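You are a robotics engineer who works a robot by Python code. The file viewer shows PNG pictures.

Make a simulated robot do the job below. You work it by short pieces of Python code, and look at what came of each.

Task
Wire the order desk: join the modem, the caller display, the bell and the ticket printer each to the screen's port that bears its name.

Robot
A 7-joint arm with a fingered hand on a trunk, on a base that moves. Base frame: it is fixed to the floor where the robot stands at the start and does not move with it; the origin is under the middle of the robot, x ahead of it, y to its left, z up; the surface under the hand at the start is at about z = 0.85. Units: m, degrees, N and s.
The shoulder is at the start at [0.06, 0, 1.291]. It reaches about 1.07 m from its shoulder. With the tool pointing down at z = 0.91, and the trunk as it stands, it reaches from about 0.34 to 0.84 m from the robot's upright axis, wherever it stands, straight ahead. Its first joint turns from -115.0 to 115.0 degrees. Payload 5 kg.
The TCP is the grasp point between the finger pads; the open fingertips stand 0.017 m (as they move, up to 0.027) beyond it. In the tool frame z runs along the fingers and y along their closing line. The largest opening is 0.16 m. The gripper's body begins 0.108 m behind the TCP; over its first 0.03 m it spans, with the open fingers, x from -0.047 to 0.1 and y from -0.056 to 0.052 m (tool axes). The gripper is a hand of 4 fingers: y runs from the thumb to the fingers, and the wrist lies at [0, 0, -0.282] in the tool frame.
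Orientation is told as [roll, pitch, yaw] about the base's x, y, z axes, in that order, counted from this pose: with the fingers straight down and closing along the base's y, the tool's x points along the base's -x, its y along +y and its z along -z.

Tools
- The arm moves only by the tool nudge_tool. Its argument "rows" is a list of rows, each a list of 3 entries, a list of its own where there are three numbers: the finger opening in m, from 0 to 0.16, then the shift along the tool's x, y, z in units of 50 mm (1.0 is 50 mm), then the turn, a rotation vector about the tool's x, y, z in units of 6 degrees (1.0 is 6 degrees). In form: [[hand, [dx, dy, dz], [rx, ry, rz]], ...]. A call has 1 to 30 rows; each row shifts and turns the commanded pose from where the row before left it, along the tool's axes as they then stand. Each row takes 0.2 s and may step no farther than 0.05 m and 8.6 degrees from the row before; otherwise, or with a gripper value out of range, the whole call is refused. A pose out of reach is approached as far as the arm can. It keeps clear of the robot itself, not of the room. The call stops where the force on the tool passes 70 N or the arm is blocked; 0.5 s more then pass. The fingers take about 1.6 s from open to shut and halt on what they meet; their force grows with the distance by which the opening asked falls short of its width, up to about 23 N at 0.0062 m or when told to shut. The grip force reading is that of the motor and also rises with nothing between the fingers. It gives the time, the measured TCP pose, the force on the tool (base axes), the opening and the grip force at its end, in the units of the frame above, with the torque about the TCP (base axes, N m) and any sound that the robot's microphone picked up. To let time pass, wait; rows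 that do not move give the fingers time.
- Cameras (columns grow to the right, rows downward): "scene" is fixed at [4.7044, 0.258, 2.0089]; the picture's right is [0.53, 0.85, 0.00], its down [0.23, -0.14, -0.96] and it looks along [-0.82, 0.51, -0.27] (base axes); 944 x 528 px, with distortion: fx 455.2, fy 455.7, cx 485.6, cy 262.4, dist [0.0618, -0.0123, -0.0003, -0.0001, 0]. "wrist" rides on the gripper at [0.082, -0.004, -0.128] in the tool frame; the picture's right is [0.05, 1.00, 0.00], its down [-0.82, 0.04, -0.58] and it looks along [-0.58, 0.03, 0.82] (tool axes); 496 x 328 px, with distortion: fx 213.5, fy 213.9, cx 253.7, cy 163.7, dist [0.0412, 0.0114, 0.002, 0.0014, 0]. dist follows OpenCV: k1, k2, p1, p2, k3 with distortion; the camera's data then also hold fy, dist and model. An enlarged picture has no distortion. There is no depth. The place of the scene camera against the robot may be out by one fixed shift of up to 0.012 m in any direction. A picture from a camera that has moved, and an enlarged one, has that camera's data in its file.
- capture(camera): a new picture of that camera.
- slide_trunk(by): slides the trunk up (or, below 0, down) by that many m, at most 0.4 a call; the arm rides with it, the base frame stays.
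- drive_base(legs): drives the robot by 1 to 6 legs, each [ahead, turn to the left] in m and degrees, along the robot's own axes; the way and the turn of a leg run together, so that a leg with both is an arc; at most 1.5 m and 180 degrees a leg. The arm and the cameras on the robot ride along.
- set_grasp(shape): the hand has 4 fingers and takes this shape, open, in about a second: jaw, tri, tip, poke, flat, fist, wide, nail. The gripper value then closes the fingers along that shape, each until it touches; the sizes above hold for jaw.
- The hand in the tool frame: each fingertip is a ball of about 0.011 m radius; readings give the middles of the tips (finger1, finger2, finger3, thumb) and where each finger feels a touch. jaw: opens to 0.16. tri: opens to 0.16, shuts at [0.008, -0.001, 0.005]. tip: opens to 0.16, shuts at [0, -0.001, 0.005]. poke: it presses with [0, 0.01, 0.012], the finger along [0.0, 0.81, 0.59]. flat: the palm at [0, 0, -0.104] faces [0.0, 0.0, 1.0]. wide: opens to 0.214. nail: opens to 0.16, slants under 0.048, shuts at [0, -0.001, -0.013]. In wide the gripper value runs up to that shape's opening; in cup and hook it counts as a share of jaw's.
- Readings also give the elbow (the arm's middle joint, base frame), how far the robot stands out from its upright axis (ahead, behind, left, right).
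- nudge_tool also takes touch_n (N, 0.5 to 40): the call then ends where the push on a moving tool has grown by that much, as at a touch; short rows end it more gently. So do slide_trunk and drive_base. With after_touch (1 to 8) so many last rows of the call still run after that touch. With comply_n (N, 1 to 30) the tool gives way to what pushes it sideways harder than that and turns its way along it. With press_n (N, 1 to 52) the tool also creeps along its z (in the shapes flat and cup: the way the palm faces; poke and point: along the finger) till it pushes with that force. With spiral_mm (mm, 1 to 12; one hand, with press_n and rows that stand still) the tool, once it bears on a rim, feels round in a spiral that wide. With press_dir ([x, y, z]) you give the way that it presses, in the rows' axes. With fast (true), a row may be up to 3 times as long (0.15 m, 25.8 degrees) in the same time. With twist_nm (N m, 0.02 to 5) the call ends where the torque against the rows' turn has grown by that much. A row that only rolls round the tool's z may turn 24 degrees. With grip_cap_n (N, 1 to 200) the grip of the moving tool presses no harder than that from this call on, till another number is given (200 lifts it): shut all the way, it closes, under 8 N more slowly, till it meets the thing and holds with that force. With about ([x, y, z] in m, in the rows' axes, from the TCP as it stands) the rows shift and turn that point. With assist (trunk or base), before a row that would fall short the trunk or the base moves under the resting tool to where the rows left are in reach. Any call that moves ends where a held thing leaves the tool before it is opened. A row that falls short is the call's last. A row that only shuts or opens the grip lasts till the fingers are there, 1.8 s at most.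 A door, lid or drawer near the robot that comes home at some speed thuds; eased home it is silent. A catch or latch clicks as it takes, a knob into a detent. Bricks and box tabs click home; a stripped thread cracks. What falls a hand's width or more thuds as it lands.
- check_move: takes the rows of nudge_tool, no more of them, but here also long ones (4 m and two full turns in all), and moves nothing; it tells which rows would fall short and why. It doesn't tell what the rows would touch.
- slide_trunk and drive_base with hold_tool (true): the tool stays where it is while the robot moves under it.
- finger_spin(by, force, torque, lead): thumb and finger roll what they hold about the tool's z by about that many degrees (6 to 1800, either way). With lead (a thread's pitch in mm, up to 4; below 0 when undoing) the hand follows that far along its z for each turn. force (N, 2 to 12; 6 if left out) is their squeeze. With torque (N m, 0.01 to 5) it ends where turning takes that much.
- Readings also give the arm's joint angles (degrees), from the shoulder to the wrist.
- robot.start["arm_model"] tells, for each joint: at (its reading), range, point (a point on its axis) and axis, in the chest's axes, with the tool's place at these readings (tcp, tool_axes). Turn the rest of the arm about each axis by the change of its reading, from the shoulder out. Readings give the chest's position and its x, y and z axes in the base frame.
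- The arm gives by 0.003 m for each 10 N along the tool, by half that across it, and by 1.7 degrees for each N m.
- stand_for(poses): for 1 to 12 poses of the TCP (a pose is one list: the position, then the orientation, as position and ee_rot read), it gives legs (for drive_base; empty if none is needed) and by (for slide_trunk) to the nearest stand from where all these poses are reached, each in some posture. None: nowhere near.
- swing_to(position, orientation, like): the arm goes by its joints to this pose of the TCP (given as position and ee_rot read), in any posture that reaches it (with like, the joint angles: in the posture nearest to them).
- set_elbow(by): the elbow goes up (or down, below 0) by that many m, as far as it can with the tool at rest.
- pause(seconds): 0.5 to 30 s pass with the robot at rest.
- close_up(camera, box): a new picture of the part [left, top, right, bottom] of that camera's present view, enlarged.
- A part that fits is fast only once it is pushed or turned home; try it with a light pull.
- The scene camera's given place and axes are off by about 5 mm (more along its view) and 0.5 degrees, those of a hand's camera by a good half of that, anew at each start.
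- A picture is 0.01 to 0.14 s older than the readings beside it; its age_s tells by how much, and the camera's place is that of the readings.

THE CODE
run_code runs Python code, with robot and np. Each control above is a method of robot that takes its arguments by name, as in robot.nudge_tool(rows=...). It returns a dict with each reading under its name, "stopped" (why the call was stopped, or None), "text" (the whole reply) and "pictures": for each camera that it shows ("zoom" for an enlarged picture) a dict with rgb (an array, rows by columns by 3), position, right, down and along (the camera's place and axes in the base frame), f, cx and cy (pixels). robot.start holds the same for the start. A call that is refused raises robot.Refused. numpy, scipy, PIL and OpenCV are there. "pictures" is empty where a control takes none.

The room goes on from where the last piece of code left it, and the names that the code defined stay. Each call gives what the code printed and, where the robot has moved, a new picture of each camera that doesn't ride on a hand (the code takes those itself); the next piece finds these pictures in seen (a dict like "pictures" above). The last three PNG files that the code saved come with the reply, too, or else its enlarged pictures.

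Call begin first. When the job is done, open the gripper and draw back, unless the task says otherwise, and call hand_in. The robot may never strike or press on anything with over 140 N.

Request:
begin()

```text
The code runs in /workdir/runs/start0.
t: 0.0
position: [0.4803, 0.13, 1.2236]
ee_rot: [-0.1, 0.0, 0.0]
contact_force: [-0.1, 0.2, -0.2]
ft_torque: [0.0, 0.02, -0.04]
width: 0.1601
gripper_force: 0.1
shape: jaw
fingertips: [[0.0297, 0.0901, 0.0069], [0.0002, 0.0893, 0.0074], [-0.0304, 0.0898, 0.0071], [0.0007, -0.0924, 0.0044]]
joint angles: [-2.2, 6.5, 15.9, 114.2, -21.4, 69.9, -90.3]
elbow: [0.1422, 0.0121, 1.6693]
trunk travel left (down, up): [-0.9, 0.09]
robot x, y, heading: [0.0009, 0.0019, 0.0]
stands out: [0.537, 0.302, 0.345, 0.345]
chest position: [0.0, 0.0002, 1.2916]
chest axes: [[1.0, 0.0, 0.0], [0.0, 1.0, -0.0001], [0.0, 0.0001, 1.0]]
at 0 s; pictures: scene
```

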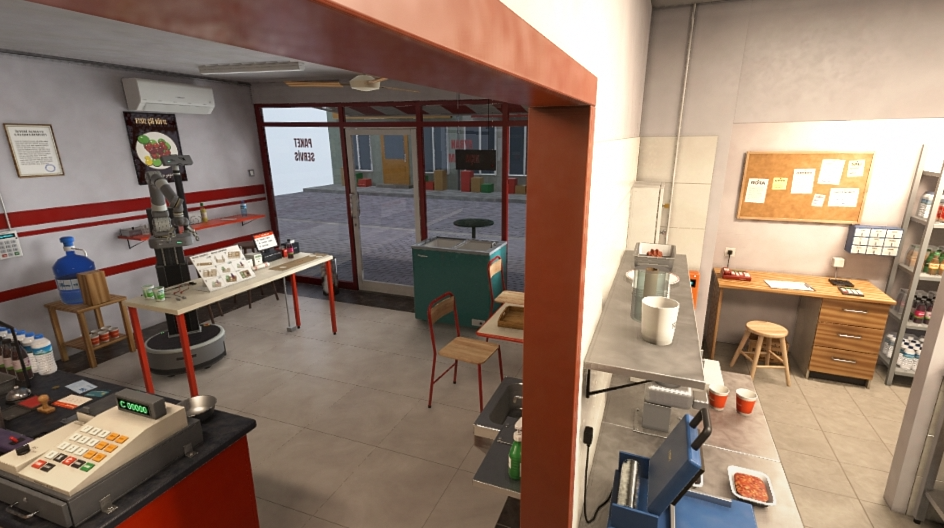

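```python
from PIL import Image
import json
def save(p,name,scale=1):
    im=Image.fromarray(np.asarray(p['rgb']).astype('uint8'))
    if scale!=1: im=im.resize((int(im.width*scale),int(im.height*scale)),Image.LANCZOS)
    im.save(name)
print(robot.start.keys())
print(robot.start['arm_model'])
r=robot.close_up(camera='scene',box=[120,190,340,330]); save(r['pictures']['zoom'],'a.png')
print(r['text'])
r=robot.capture(camera='wrist'); print(r['text']); p=r['pictures']['wrist']; save(p,'b.png',2)
print({k:v for k,v in p.items() if k!='rgb'})
```

```text
dict_keys(['stopped', 'text', 't', 'position', 'ee_rot', 'contact_force', 'ft_torque', 'width', 'gripper_force', 'shape', 'fingertips', 'joint angles', 'elbow', 'trunk travel left (down, up)', 'robot x, y, heading', 'stands out', 'chest position', 'chest axes', 'pictures', 'arm_model'])
{'at': [-2.22, 6.53, 15.87, 114.21, -21.36, 69.95, -90.25], 'range': [[-112.0, 112.0], [-18.0, 155.0], [-147.0, 147.0], [2.0, 147.0], [-164.0, 164.0], [-164.0, 164.0], [-172.0, 172.0]], 'point': [[0.06, -0.0001, -0.0999], [0.06, -0.0001, 0.0001], [0.0731, 0.0004, 0.1154], [0.1413, 0.0138, 0.3801], [0.2632, 0.0543, 0.3504], [0.481, 0.1295, 0.2148], [0.481, 0.1295, 0.1448]], 'axis': [[0.0, 0.0001, -1.0], [-0.0387, 0.9993, 0.0001], [0.1136, 0.0043, 0.9935], [-0.3086, 0.9507, 0.0312], [0.8147, 0.2811, -0.5071], [0.0038, 0.866, -0.5001], [0.0001, 0.0001, -1.0]], 'slides': [False, False, False, False, False, False, False], 'tcp': [0.481, 0.1295, -0.0669], 'tool_axes': [[-1.0, -0.0001, -0.0001], [-0.0001, 1.0, 0.0001], [0.0001, 0.0001, -1.0]]}
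3.77 times; it has an f, cx and cy of its own
taken
{'position': array([0.3993, 0.1251, 1.3526]), 'right': array([-5.190e-02,  9.987e-01, -7.000e-04]), 'down': array([0.8159, 0.0428, 0.5765]), 'along': array([ 0.5758,  0.0294, -0.817 ]), 'f': 213.5, 'cx': 253.7, 'cy': 163.7, 'fy': 213.9, 'dist': array([0.0412, 0.0114, 0.002 , 0.0014, 0.    ]), 'model': 'radial', 'age_s': 0.022}
at 0 s; pictures: a.png, b.png
```

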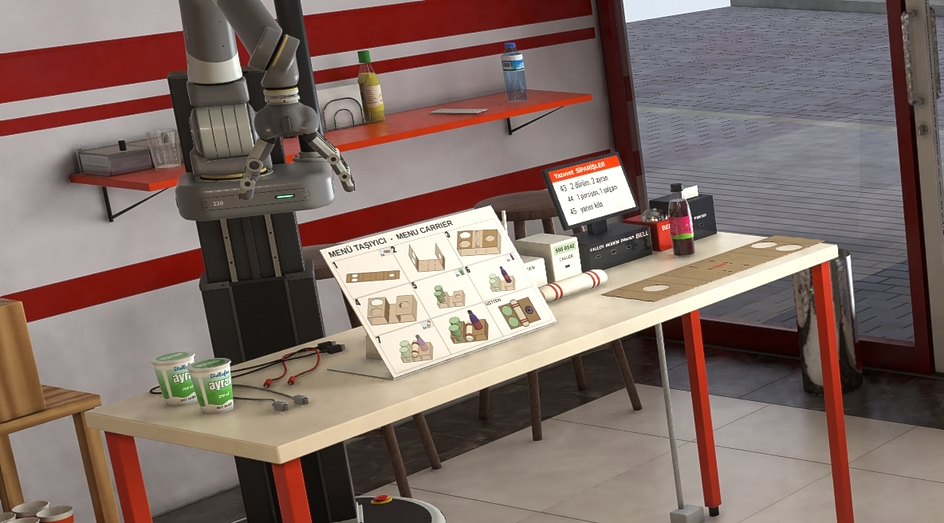

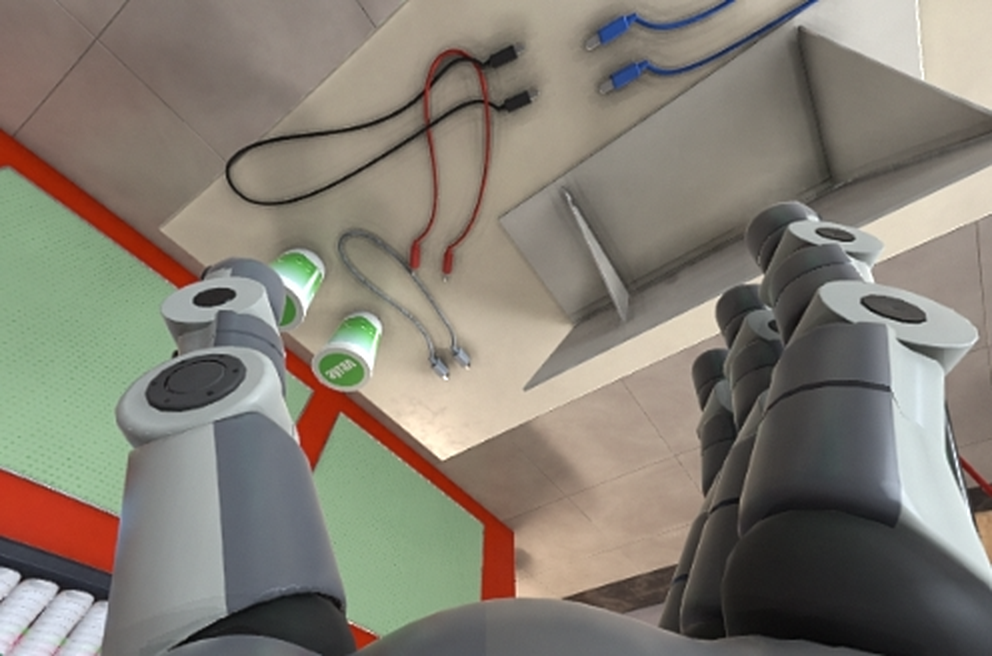

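```python
r=robot.close_up(camera='scene',box=[225,222,305,272]); save(r['pictures']['zoom'],'a.png'); print(r['text'])
r=robot.close_up(camera='scene',box=[140,255,230,310]); save(r['pictures']['zoom'],'b.png')
r=robot.close_up(camera='wrist',box=[90,0,420,200]); save(r['pictures']['zoom'],'c.png',2); print(r['text'])
print({k:v for k,v in r['pictures']['zoom'].items() if k!='rgb'}, r['pictures']['zoom']['rgb'].shape)
```

```text
10.58 times; it has an f, cx and cy of its own
1.55 times; it has an f, cx and cy of its own
{'position': array([0.3993, 0.1251, 1.3526]), 'right': array([-5.190e-02,  9.987e-01, -7.000e-04]), 'down': array([0.8159, 0.0428, 0.5765]), 'along': array([ 0.5758,  0.0294, -0.817 ]), 'f': 330.2, 'cx': 246.7, 'cy': 248.5, 'age_s': 0.022} (324, 496, 3)
at 0 s; pictures: a.png, b.png, c.png
```

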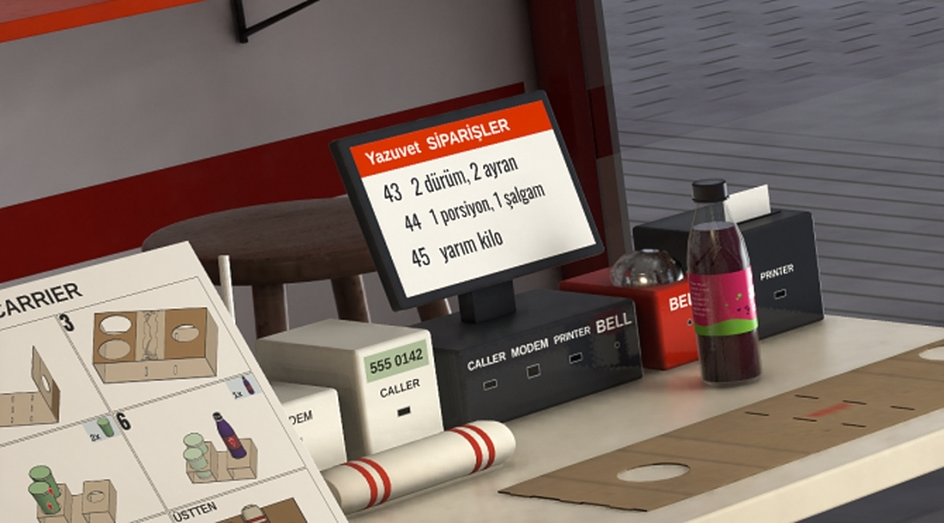

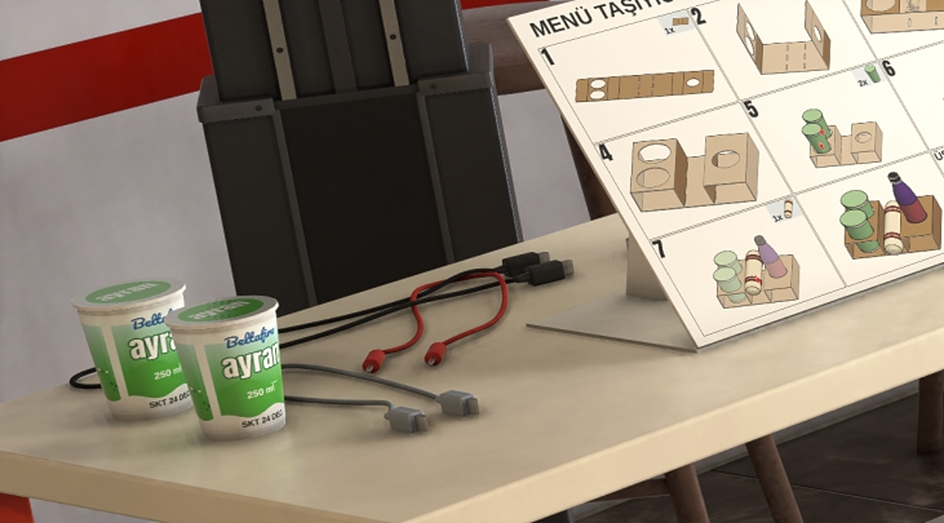

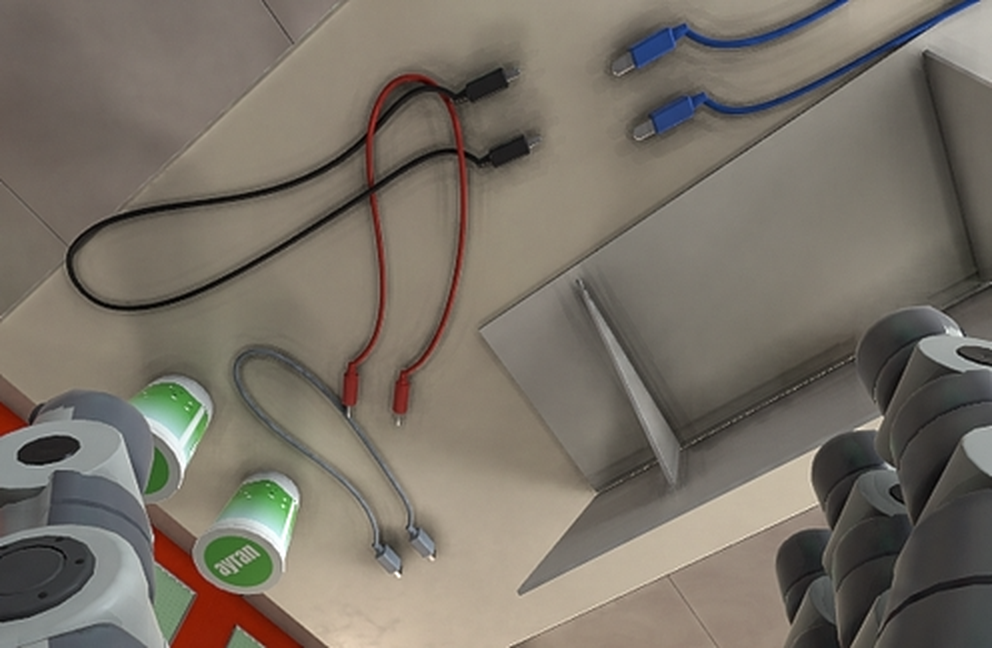

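```python
import cv2
from scipy.spatial.transform import Rotation as Rot
R0=np.array([[-1,0,0],[0,1,0],[0,0,-1.]])
def rpy2R(e): return Rot.from_euler('xyz',e,degrees=True).as_matrix()@R0
def R2rpy(R): return Rot.from_matrix(R@R0.T).as_euler('xyz',degrees=True)
def ray(p,u,v):
    fy=p.get('fy',p['f']) or p['f']
    d=p.get('dist',None)
    if d is not None:
        K=np.array([[p['f'],0,p['cx']],[0,fy,p['cy']],[0,0,1.]])
        x,y=cv2.undistortPoints(np.array([[[u,v]]],float),K,np.array(d,float))[0,0]
    else: x,y=(u-p['cx'])/p['f'],(v-p['cy'])/fy
    w=np.array(p['along'])+x*np.array(p['right'])+y*np.array(p['down'])
    return np.array(p['position'],float),w/np.linalg.norm(w)
def onz(p,u,v,z):
    o,w=ray(p,u,v); return o+w*(z-o[2])/w[2]
def proj(p,X):
    X=np.array(X,float)-p['position']; z=X@p['along']; x=X@p['right']/z; y=X@p['down']/z
    fy=p.get('fy',p['f']) or p['f']; d=p.get('dist',None)
    if d is not None:
        r2=x*x+y*y; k=1+d[0]*r2+d[1]*r2*r2+d[4]*r2**3
        x,y=x*k+2*d[2]*x*y+d[3]*(r2+2*x*x), y*k+d[2]*(r2+2*y*y)+2*d[3]*x*y
    return np.array([p['cx']+p['f']*x,p['cy']+fy*y])
def tri(rays):
    A=np.zeros((3,3));b=np.zeros(3)
    for o,w in rays:
        M=np.eye(3)-np.outer(w,w);A+=M;b+=M@o
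    X=np.linalg.solve(A,b)
    return X,[float(np.linalg.norm(np.cross(X-o,w))) for o,w in rays]
np.set_printoptions(precision=4,suppress=True,linewidth=150)
w0=p
for n,(u,v) in dict(corner=(160,228),nearedge=(410,0),farcorner=(443,460),faredge=(700,352),blk1=(505,55),blk2=(515,102),blue1=(615,30),red1=(416,255),grey=(440,368),cup=(360,325),stand=(498,218)).items():
    print(n,onz(w0,u/2,v/2,0.85))
sc=robot.start['pictures']['scene']
z=robot.close_up(camera='scene',box=[120,190,340,330])['pictures']['zoom']
for n,(u,v) in dict(c1=(87,415),c2=(277,446),c3=(838,245),c4=(720,232),scr_l=(588,272),scr_r=(652,255),bottle=(684,255),printer=(716,233),caller=(565,280)).items():
    print(n,onz(z,u,v,0.85))
```

```text
corner [ 0.6284 -0.2835  0.85  ]
nearedge [0.3903 0.0343 0.85  ]
farcorner [1.0556 0.0407 0.85  ]
faredge [0.7828 0.4309 0.85  ]
blk1 [0.4265 0.1236 0.85  ]
blk2 [0.4662 0.136  0.85  ]
blue1 [0.4025 0.2272 0.85  ]
red1 [0.6461 0.0199 0.85  ]
grey [0.8353 0.0433 0.85  ]
cup [ 0.7602 -0.0676  0.85  ]
stand [0.5914 0.1232 0.85  ]
c1 [ 0.6969 -0.2504  0.85  ]
c2 [1.0865 0.0622 0.85  ]
c3 [0.1492 1.3168 0.85  ]
c4 [-0.166   1.0792  0.85  ]
scr_l [0.0874 0.7153 0.85  ]
scr_r [-0.004   0.8797  0.85  ]
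bottle [0.0404 0.9503 0.85  ]
printer [-0.1602  1.0677  0.85  ]
caller [0.1376 0.6568 0.85  ]
at 0 s; pictures: 007_zoom.png
```

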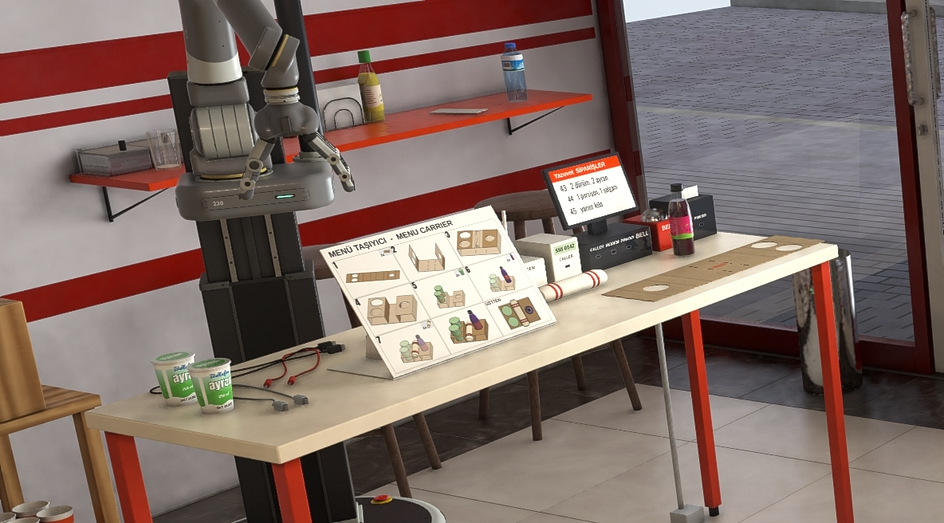

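```python
S={'last':robot.start,'w':0.16}
def upd(r):
    if 'position' in r and r['position'] is not None: S['last']=r
    return r
def cur():
    r=S['last']; return np.array(r['position'],float), rpy2R(r['ee_rot'])
def brief(r):
    print('stop:',r.get('stopped'),'pos',np.array(r['position']),'rot',r['ee_rot'],'F',r['contact_force'],'T',r['ft_torque'],'w',r['width'],'g',r['gripper_force'],'J',r['joint angles'])
def mkrows(P0,Ra,P1,Rb,w,step=0.04,ang=7.5,n=None):
    rv=Rot.from_matrix(Ra.T@Rb).as_rotvec(degrees=True)
    d=np.array(P1)-P0
    if n is None: n=max(1,int(np.ceil(max(np.linalg.norm(d)/step,np.linalg.norm(rv)/ang)-1e-9)))
    rows=[];R=Ra.copy()
    dR=Rot.from_rotvec(rv/n,degrees=True).as_matrix()
    for i in range(n):
        rows.append([float(w),[float(x) for x in R.T@d/n/0.05],[float(x) for x in rv/n/6]])
        R=R@dR
    return rows
def move(P=None,R=None,w=None,step=0.04,ang=7.5,quiet=False,**kw):
    P0,Ra=cur()
    if P is None: P=P0
    if R is None: R=Ra
    if w is None: w=S['w']
    S['w']=w
    rows=mkrows(P0,Ra,P,R,w,step,ang)
    while rows:
        r=upd(robot.nudge_tool(rows=rows[:30],**kw)); rows=rows[30:]
        if r['stopped']: break
    if not quiet: brief(r)
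    return r
def chk(P,R):
    P0,Ra=cur()
    rows=mkrows(P0,Ra,P,R,S['w'],0.1,20)
    print(robot.check_move(rows=rows)['text'])
def cap(name=None,scale=2):
    p=robot.capture(camera='wrist')['pictures']['wrist']
    if name: save(p,name,scale)
    return p
def zoom(box,name=None,cam='wrist',scale=2):
    p=robot.close_up(camera=cam,box=[float(b) for b in box])['pictures']['zoom']
    if name: save(p,name,scale if cam=='wrist' else 1)
    return p
C=np.array([0.6284,-0.2835,0]);U=np.array([-0.5995,0.8004,0]);V=np.array([0.8004,0.5995,0]);Z=np.array([0,0,1.])
def T(u,v,z): return C+u*U+v*V+z*Z
def iT(X): X=np.array(X)-C; return np.array([X@U,X@V,X[2]])
print(iT([0,0,0]), iT([0.0874,0.7153,0]), iT([-0.004,0.8797,0]))
r=move([0.48,0.13,1.40],rpy2R([0,0,0]))
chk([0.2,0.5,1.4],rpy2R([0,0,70]))
```

```text
[ 0.6036 -0.333   0.    ] [1.1238 0.1658 0.    ] [1.3101 0.1912 0.    ]
stop: None pos [0.4817 0.1298 1.4007] rot [0.1, -0.1, 0.0] F [-0.2, 0.6, -0.5] T [0.02, 0.01, 0.04] w 0.1601 g 0.1 J [-1.9, 0.8, 15.4, 94.3, -32.1, 102.3, -104.6]
every row is in reach
fingertips at the last pose, as now bent (base frame): [[0.104, 0.502, 1.394], [0.114, 0.53, 1.394], [0.124, 0.559, 1.394], [0.285, 0.468, 1.396]]
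at 2 s; pictures: scene
```

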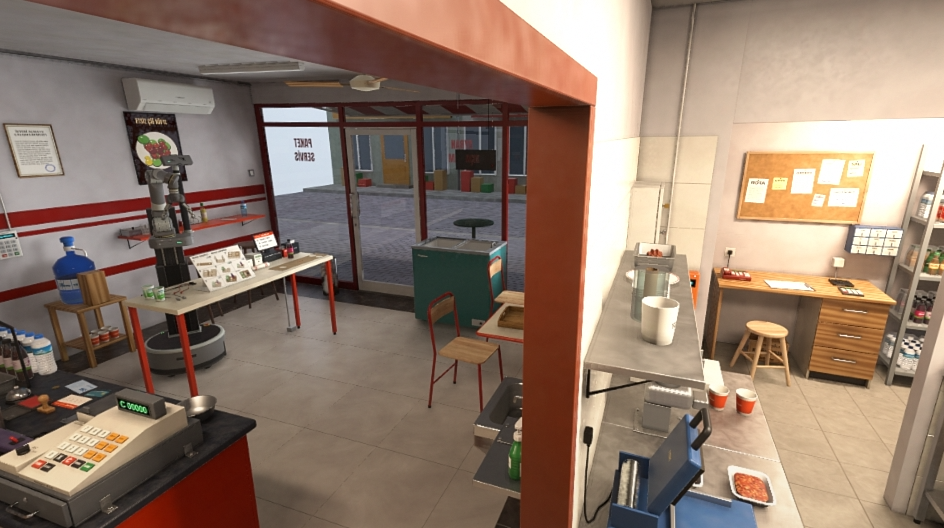

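```python
w1=cap('a.png')
r=move([0.42,0.42,1.40],rpy2R([0,0,37]))
w2=cap('b.png')
r=move([0.2,0.68,1.40],rpy2R([0,0,75]))
w3=cap('c.png')
```

```text
stop: None pos [0.4178 0.4215 1.3992] rot [0.2, 0.1, 36.7] F [0.3, -0.8, 0.3] T [0.03, 0.0, 0.05] w 0.1601 g 0.0 J [-26.8, 20.5, 31.9, 72.2, -45.9, 109.8, -105.2]
stop: None pos [0.2101 0.6641 1.3999] rot [0.0, -0.1, 73.6] F [0.2, 0.1, -0.4] T [0.01, -0.02, -0.05] w 0.1601 g 0.1 J [-74.9, 55.4, 23.9, 10.1, -87.1, 154.3, -149.7]
at 7 s; pictures: scene, a.png, b.png, c.png
```

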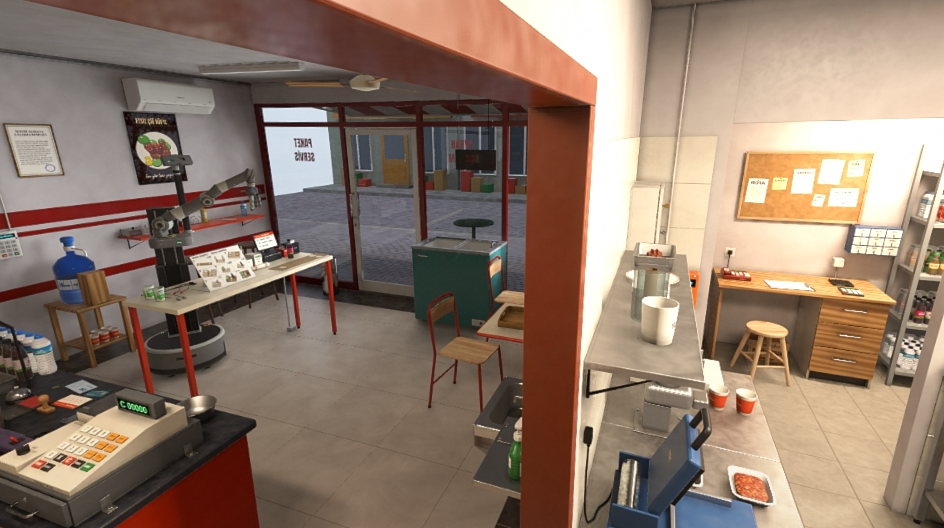

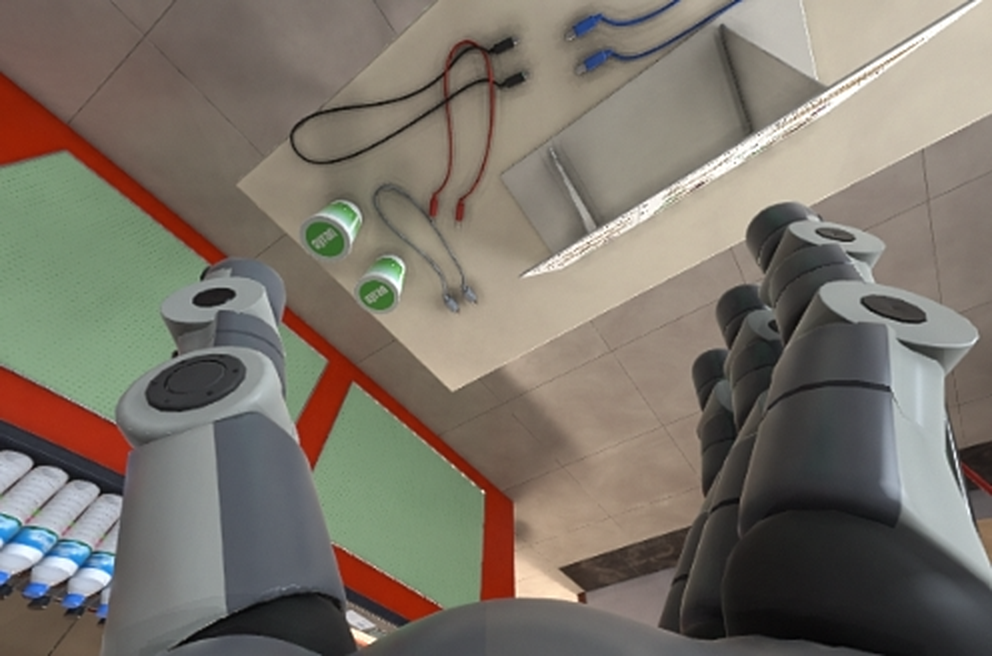

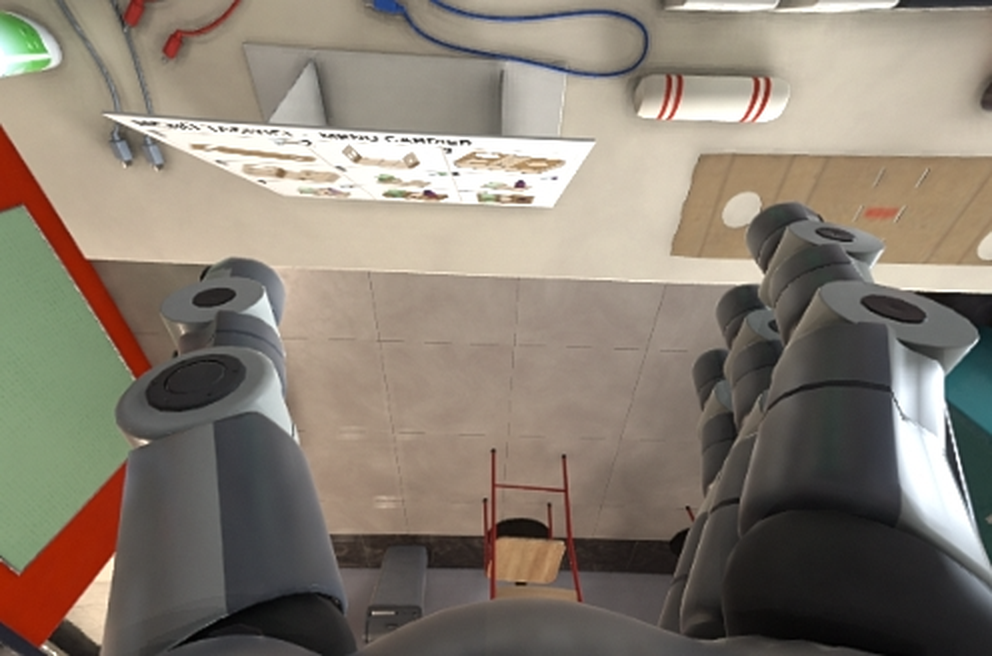

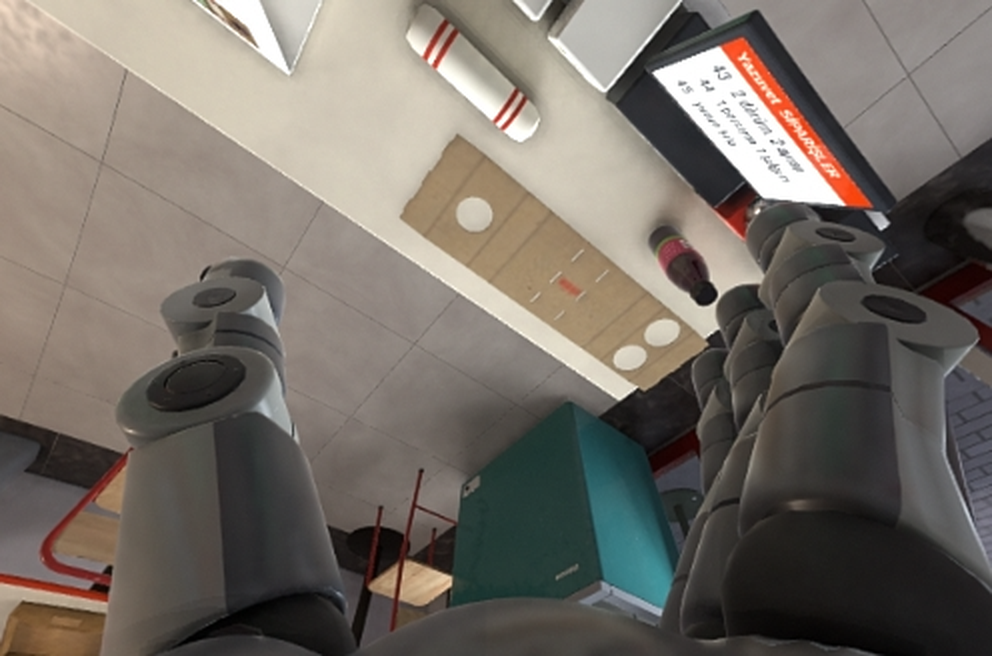

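```python
r=move([0.42,0.40,1.40],rpy2R([0,0,37]))
r=move([0.48,0.10,1.40],rpy2R([0,0,0]))
r=move([0.40,-0.25,1.40],rpy2R([0,0,-45]))
w4=cap('a.png')
r=move([0.20,-0.45,1.40],rpy2R([0,0,-90]))
w5=cap('b.png')
z1=zoom([0,200,400,450],'c.png','scene')
```

```text
stop: None pos [0.4189 0.3992 1.4003] rot [-0.1, -0.1, 36.9] F [-0.3, -0.5, 0.5] T [0.0, -0.02, 0.02] w 0.1601 g 0.1 J [-25.4, 17.4, 30.3, 75.8, -43.4, 108.2, -106.7]
stop: None pos [0.4776 0.1    1.4   ] rot [0.3, -0.1, -0.1] F [-1.5, -0.4, -0.5] T [0.02, 0.01, -0.01] w 0.1601 g 0.1 J [-1.0, -0.8, 11.9, 95.9, -31.3, 102.3, -108.7]
stop: None pos [ 0.3998 -0.2485  1.4007] rot [-0.3, -0.1, -45.1] F [0.6, -0.1, -0.4] T [-0.01, -0.01, 0.01] w 0.1601 g 0.0 J [21.2, -2.1, -14.3, 97.1, -32.7, 102.4, -112.3]
stop: None pos [ 0.2003 -0.4502  1.398 ] rot [0.0, 0.0, -90.1] F [-0.2, 0.0, -0.4] T [0.02, -0.01, 0.01] w 0.1601 g 0.0 J [41.5, 6.9, -34.6, 88.8, -28.5, 103.5, -108.4]
at 16 s; pictures: scene, a.png, b.png, c.png
```

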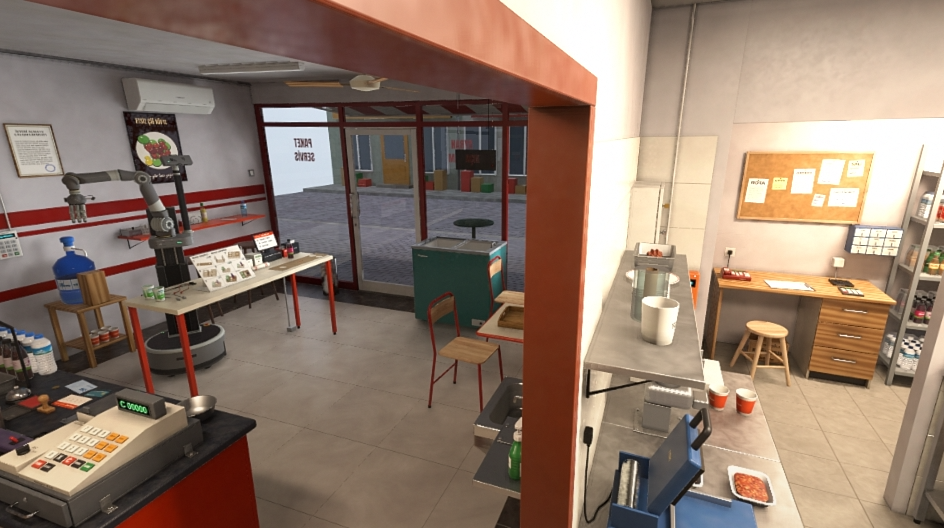

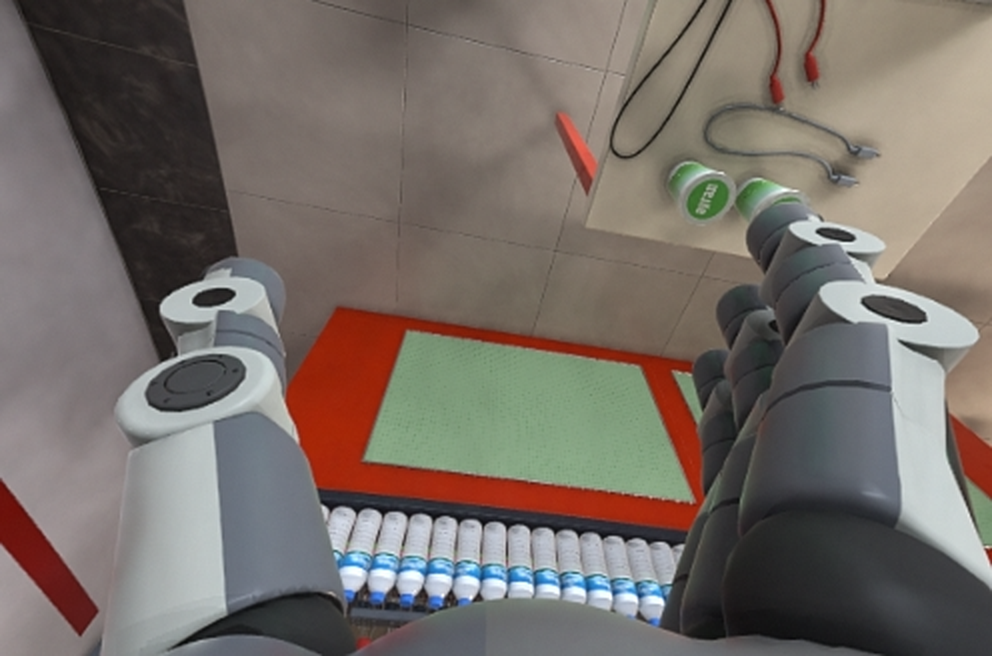

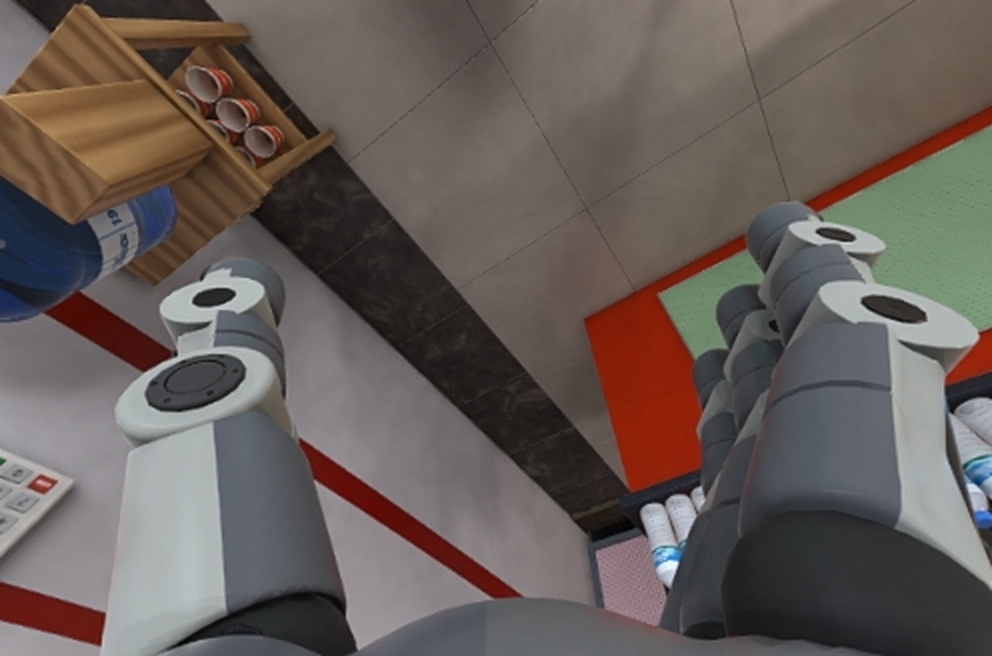

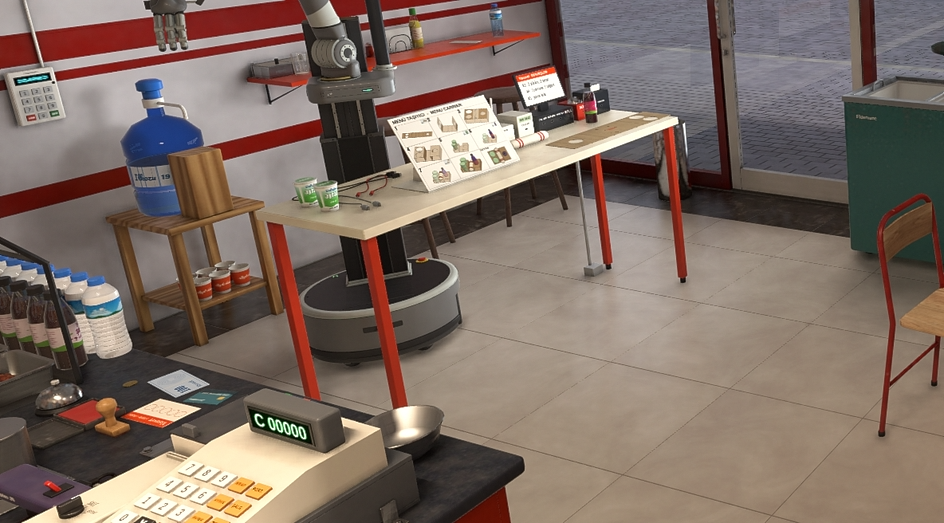

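```python
for n,(pp,u,v,zz) in dict(cnt1=(w4,337,307,0),cnt2=(w4,690,360,0),leg=(w4,560,115,0),corner=(w4,585,228,.85),corner2=(w4,885,280,.85),
   cnt3=(w5,585,320,0),cnt4=(w5,990,107,0),st1=(w5,333,135,0),st2=(w5,247,30,0),wall=(w5,590,535,0),wall2=(w4,160,355,0),cnt5=(w1,513,500,0),cnt6=(w1,0,75,0),
   fr=(w3,570,402,0),chair=(w2,493,450,0),chair2=(w2,565,455,0),tc=(w3,627,398,.85)).items():
    print(n,iT(onz(pp,u/2,v/2,zz)))
for n,(u,v,zz) in dict(leg3=(683,280,0),leg4=(608,268,0),box=(594,274,0),chair=(882,435,0),fr=(853,252,0),stool1=(433,255,0),stool2=(509,224,0),stool3=(567,207,0),cntc=(523,460,0.95),rob=(380,345,0)).items():
    print(n,iT(onz(z1,u,v,zz)))
print(S['last']['text'])
```

```text
cnt1 [-0.8565 -0.703   0.    ]
cnt2 [-0.8347  0.8794  0.    ]
leg [0.0353 0.0295 0.    ]
corner [-0.0033  0.0007  0.85  ]
corner2 [0.0004 0.5349 0.85  ]
cnt3 [-0.8515 -0.705   0.    ]
cnt4 [-0.8357  0.6626  0.    ]
st1 [ 0.2639 -1.0448  0.    ]
st2 [ 0.5839 -1.0372  0.    ]
wall [-2.3563 -1.4829  0.    ]
wall2 [-1.2704 -1.4756  0.    ]
cnt5 [-0.8313  2.0563  0.    ]
cnt6 [-0.8662 -0.6123  0.    ]
fr [2.1802 1.1509 0.    ]
chair [0.7087 2.0611 0.    ]
chair2 [1.1052 2.0821 0.    ]
tc [1.586  0.5165 0.85  ]
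leg3 [1.57   0.5118 0.    ]
leg4 [1.5529 0.0534 0.    ]
box [1.4676 0.0416 0.    ]
chair [0.7178 2.0787 0.    ]
fr [2.1936 1.1277 0.    ]
stool1 [ 1.3538 -0.9413  0.    ]
stool2 [ 1.8461 -0.9376  0.    ]
stool3 [ 2.1894 -0.8428  0.    ]
cntc [-0.8816  2.2121  0.95  ]
rob [ 0.5447 -0.2711  0.    ]
t: 16.3
position: [0.2003, -0.4502, 1.398]
ee_rot: [0.0, 0.0, -90.1]
contact_force: [-0.2, 0.0, -0.4]
ft_torque: [0.02, -0.01, 0.01]
width: 0.1601
gripper_force: 0.0
shape: jaw
fingertips: [[0.0302, 0.09, 0.0065], [-0.0002, 0.0894, 0.0063], [-0.0298, 0.09, 0.0066], [0.0007, -0.0924, 0.0044]]
joint angles: [41.5, 6.9, -34.6, 88.8, -28.5, 103.5, -108.4]
elbow: [0.1027, -0.0658, 1.6689]
joints allow a turn about the tool's z of: [360.0, -60.0]
trunk travel left (down, up): [-0.9, 0.09]
robot x, y, heading: [0.0009, 0.0019, 0.0]
stands out: [0.303, 0.302, 0.345, 0.51]
chest position: [0.0008, -0.0002, 1.2906]
chest axes: [[1.0, 0.0, -0.0001], [0.0, 1.0, -0.0001], [0.0001, 0.0001, 1.0]]
at 16 s; pictures: none, as the robot has not moved
```

```python
r=move([0.40,-0.25,1.35],rpy2R([0,0,-45]))
r=move([0.50,0.0,1.25],rpy2R([0,0,0]))
def hold(w,n=1,**kw):
    S['w']=w
    return upd(robot.nudge_tool(rows=[[float(w),[0,0,0],[0,0,0]]]*n,**kw))
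ims=[]
def scz(X,half=30,name=None):
    c=proj(sc,X); return zoom([c[0]-half*1.79,c[1]-half,c[0]+half*1.79,c[1]+half],name,'scene')
for sh in ['tip','tri','nail','jaw']:
    r=upd(robot.set_grasp(shape=sh)); 
    r=hold(0.04); print(sh,r['width'],r['fingertips'])
    r=hold(0.016); print(sh,r['width'],r['fingertips'])
    a=cap()['rgb']; b=scz(cur()[0]+[0,0,0.08],22)['rgb']
    b=cv2.resize(np.array(b),(586,328))
    ims.append(np.hstack([a,b]))
Image.fromarray(np.vstack(ims).astype('uint8')).save('a.png')
```

```text
stop: None pos [ 0.4004 -0.2509  1.3506] rot [-0.2, 0.0, -44.8] F [0.5, 0.6, -0.8] T [0.01, -0.03, 0.0] w 0.1601 g 0.0 J [20.8, -1.4, -15.3, 103.6, -28.3, 93.0, -109.0]
stop: None pos [0.4999 0.0007 1.2534] rot [-0.3, 0.0, 0.0] F [0.7, -0.2, 0.1] T [0.0, 0.02, -0.02] w 0.1601 g 0.1 J [2.4, 4.6, 2.6, 111.6, -21.6, 75.2, -110.6]
tip 0.0385 [[0.0304, 0.1249, -0.0139], [0.0002, 0.0268, 0.006], [-0.03, 0.1249, -0.0152], [0.0, -0.0316, 0.0041]]
tip 0.0169 [[0.0304, 0.1249, -0.0139], [0.0002, 0.0173, 0.0057], [-0.0302, 0.1241, -0.0145], [0.0, -0.0205, 0.0044]]
tri 0.0399 [[0.0301, 0.0276, 0.0056], [-0.0001, 0.0298, 0.006], [-0.0301, 0.125, -0.0139], [-0.0001, -0.0317, 0.0036]]
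tri 0.0144 [[0.0306, 0.017, 0.0059], [-0.0002, 0.0171, 0.0068], [-0.0305, 0.1209, -0.0122], [0.0004, -0.0182, 0.0031]]
nail 0.0399 [[0.0296, 0.1247, -0.0159], [-0.0001, 0.0302, -0.012], [-0.0296, 0.1235, -0.0137], [-0.0004, -0.0331, -0.0143]]
nail 0.0155 [[0.0305, 0.1223, -0.0119], [-0.0004, 0.0177, -0.0117], [-0.0304, 0.1215, -0.0117], [0.0006, -0.0214, -0.0144]]
jaw 0.0384 [[0.03, 0.0281, 0.0062], [-0.0006, 0.0279, 0.0052], [-0.0301, 0.027, 0.0055], [0.0007, -0.0308, 0.0029]]
jaw 0.0162 [[0.0304, 0.0178, 0.0059], [-0.0005, 0.0179, 0.006], [-0.0301, 0.0172, 0.0059], [-0.0006, -0.0197, 0.0039]]
at 42 s; pictures: scene, a.png
```

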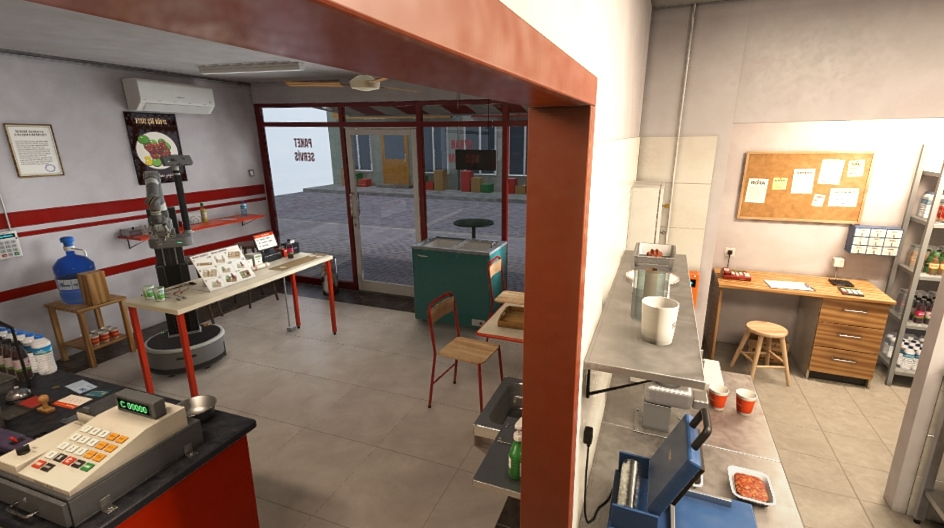

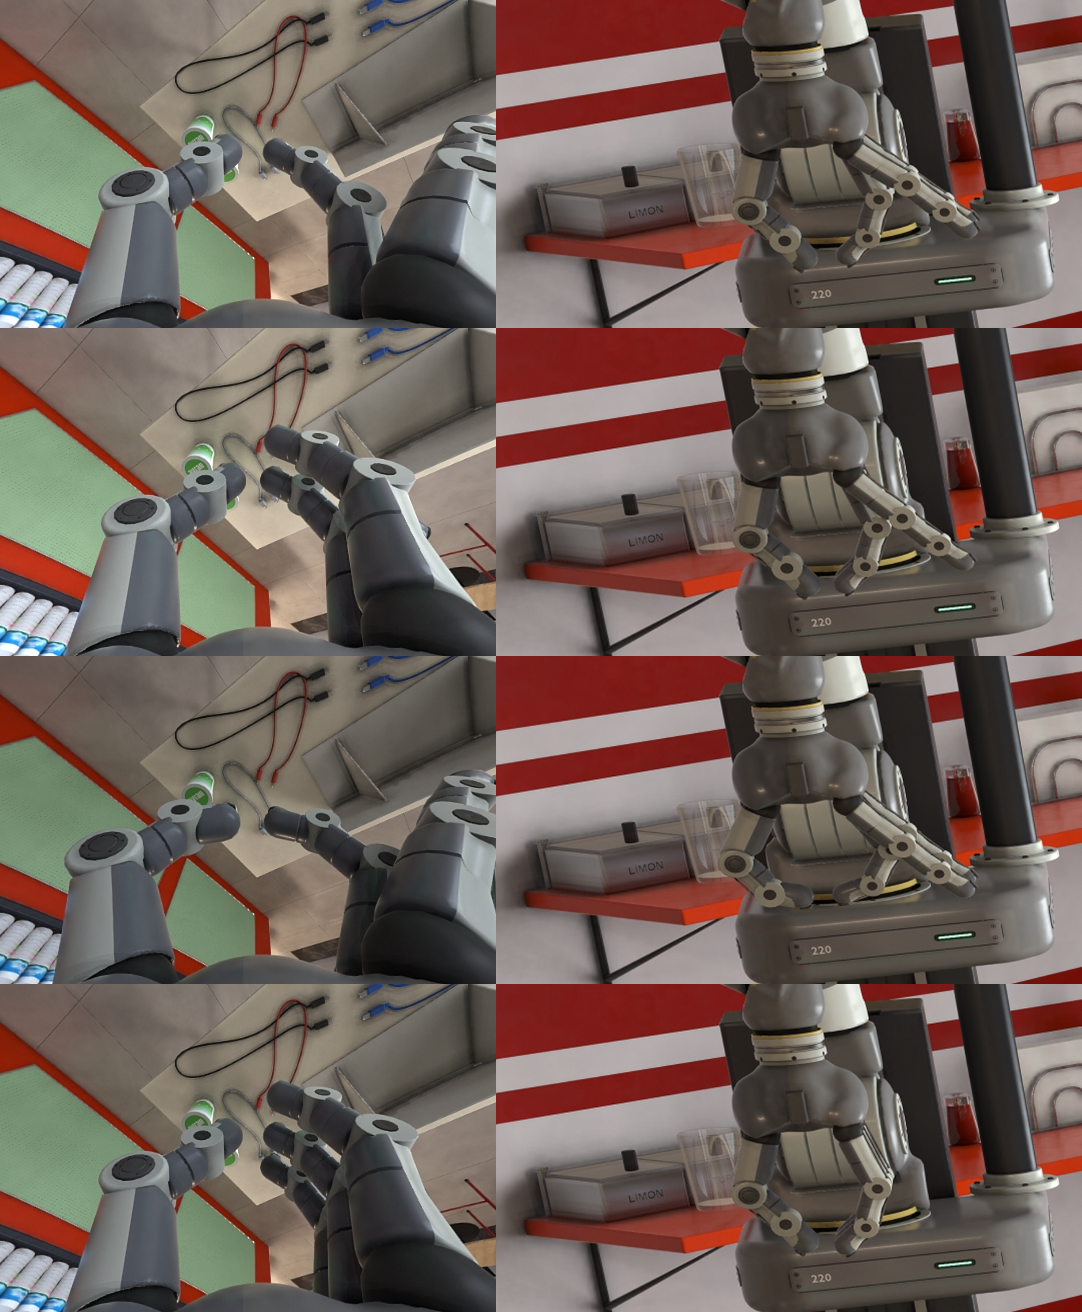

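```python
def tr(*a):
    X,e=tri([ray(pp,u,v) for pp,u,v in a]); return iT(X),np.round(e,4)
print('sign top L',tr((w0,525/2,389/2),(w1,523/2,275/2),(w2,105/2,114/2)))
print('sign top R',tr((w2,596/2,139/2),(z,490,206)))
print('sign bot R',iT(onz(w2,553/2,207/2,.85)),iT(onz(w3,289/2,73/2,.85)))
print('sign base',iT(onz(w2,245/2,44/2,.85)),iT(onz(w2,568/2,62/2,.85)))
print('screen TL',tr((w3,757/2,12/2),(z,543,170)))
print('screen TR',tr((w3,893/2,205/2),(z,617,152)))
print('screen BL',tr((w3,645/2,67/2),(z,564,231)))
print('bottle top',tr((w3,706/2,296/2),(z,677,185)))
print('roll',iT(onz(w2,637/2,97/2,.875)),iT(onz(w2,790/2,99/2,.875)))
r=upd(robot.set_grasp(shape='nail')); r=hold(0.016)
zoom([170,100,330,210],'a.png')
r=upd(robot.set_grasp(shape='tip')); r=hold(0.016)
zoom([170,100,330,210],'b.png')
```

```text
sign top L (array([0.352 , 0.2574, 1.1148]), array([0.0026, 0.0028, 0.0013]))
sign top R (array([0.7793, 0.2594, 1.1013]), array([0.0093, 0.0093]))
sign bot R [0.772 0.406 0.85 ] [0.7704 0.4042 0.85  ]
sign base [0.3488 0.2172 0.85  ] [0.7688 0.2103 0.85  ]
screen TL (array([1.1157, 0.0528, 1.1026]), array([0.0121, 0.0121]))
screen TR (array([1.3615, 0.0497, 1.0974]), array([0.0101, 0.0101]))
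screen BL (array([1.1112, 0.1084, 0.9525]), array([0.0065, 0.0065]))
bottle top (array([1.369 , 0.2356, 1.0227]), array([0.0078, 0.0078]))
roll [0.8634 0.2437 0.875 ] [1.0647 0.24   0.875 ]
at 50 s; pictures: scene, a.png, b.png
```

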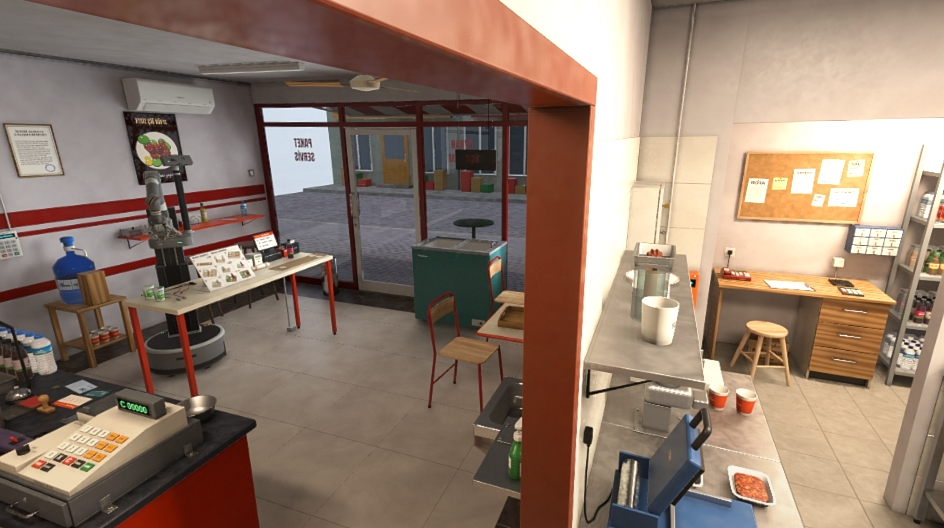

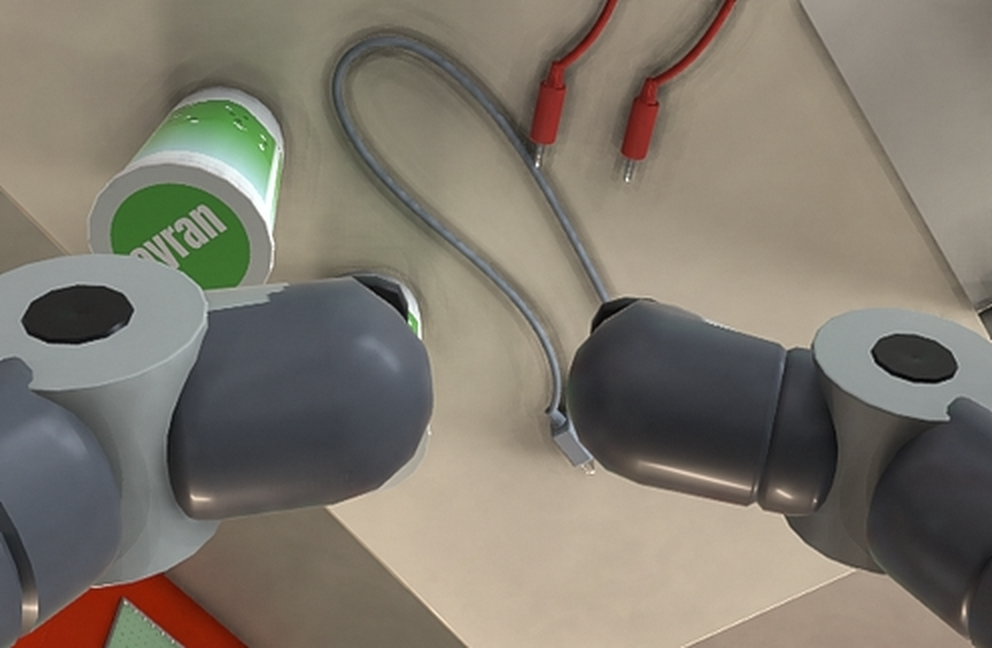

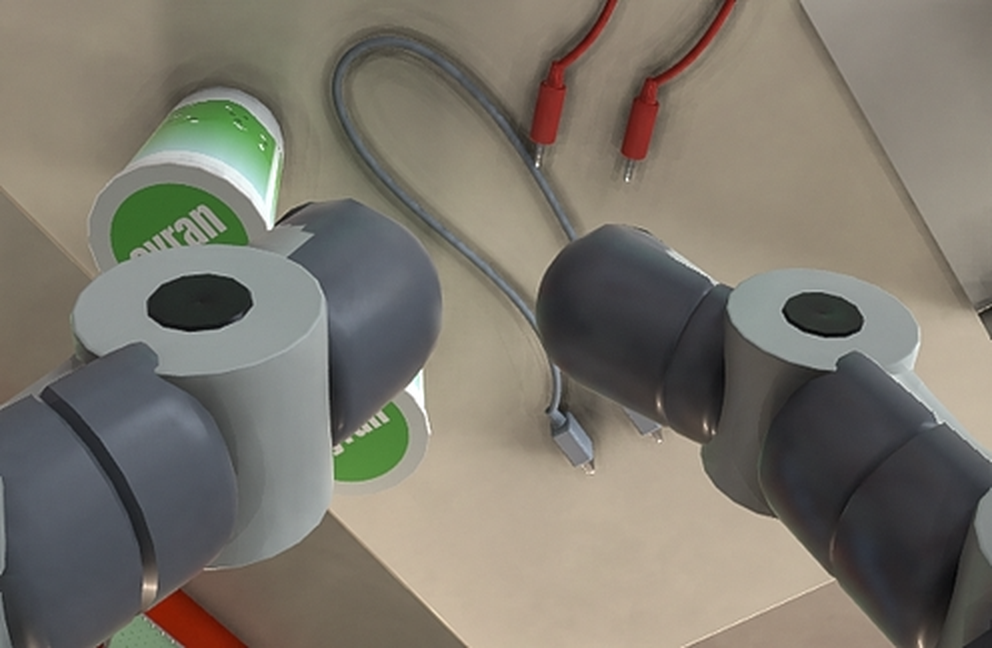

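```python
r=upd(robot.set_grasp(shape='jaw')); r=hold(0.16)
YV=np.degrees(np.arctan2(V[1],V[0]))
def Rd(phi,tilt=0,roll=0):
    # phi: heading of the plug direction, counted from +v toward +u ; tilt: fingers lean toward that direction
    a=np.radians(phi); d=np.cos(a)*V+np.sin(a)*U; t=np.radians(tilt)
    z=-Z*np.cos(t)+d*np.sin(t); x=-d*np.cos(t)-Z*np.sin(t); y=np.cross(z,x)
    R=np.array([x,y,z]).T
    return Rot.from_rotvec(d*np.radians(roll)).as_matrix()@R
print(R2rpy(Rd(0,0)),R2rpy(Rd(0,20)))
def lookat(X,size,name=None,scale=2):
    P,R=cur()
    pw=dict(position=P+R@np.array([0.082,-0.004,-0.128]),right=R@CAMR,down=R@CAMD,along=R@CAMA,f=213.5,fy=213.9,cx=253.7,cy=163.7,dist=w0['dist'])
    c=proj(pw,X); h=size/2
    b=np.array([c[0]-h*1.512,c[1]-h,c[0]+h*1.512,c[1]+h])
    b[[0,2]]+=max(0,-b[0])-max(0,b[2]-496); b[[1,3]]+=max(0,-b[1])-max(0,b[3]-328)
    return zoom(b,name,'wrist',scale)
p=cap(); P,R=cur(); CAMR=R.T@p['right'];CAMD=R.T@p['down'];CAMA=R.T@p['along']; print(CAMR,CAMD,CAMA,R.T@(p['position']-P))
r=move(T(0.48,0.06,1.22),Rd(0,-15))
r=move(T(0.48,0.06,1.0),Rd(0,-15))
k1=cap('a.png')
k1a=lookat(T(0.445,0.10,0.855),60,'b.png');k1b=lookat(T(0.54,0.145,0.855),60,'c.png')
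```

```text
[ 0.      0.     36.8332] [  0.     -20.      36.8332]
[0.0526 0.9986 0.0006] [-0.8168  0.0433 -0.5752] [-0.5745  0.0299  0.818 ] [ 0.0808 -0.0052 -0.1268]
stop: None pos [0.3877 0.1386 1.2193] rot [-0.2, 15.2, 37.0] F [-0.6, 0.4, 0.3] T [-0.01, -0.01, 0.01] w 0.1599 g 0.1 J [-10.6, 5.6, 15.5, 117.5, -29.6, 85.5, -123.5]
stop: None pos [0.3891 0.1356 0.9993] rot [0.5, 15.1, 37.0] F [0.2, 0.0, -0.1] T [0.02, -0.03, -0.01] w 0.1596 g 0.0 J [-13.0, 29.8, 13.1, 125.3, -26.5, 48.3, -102.5]
at 55 s; pictures: scene, a.png, b.png, c.png
```

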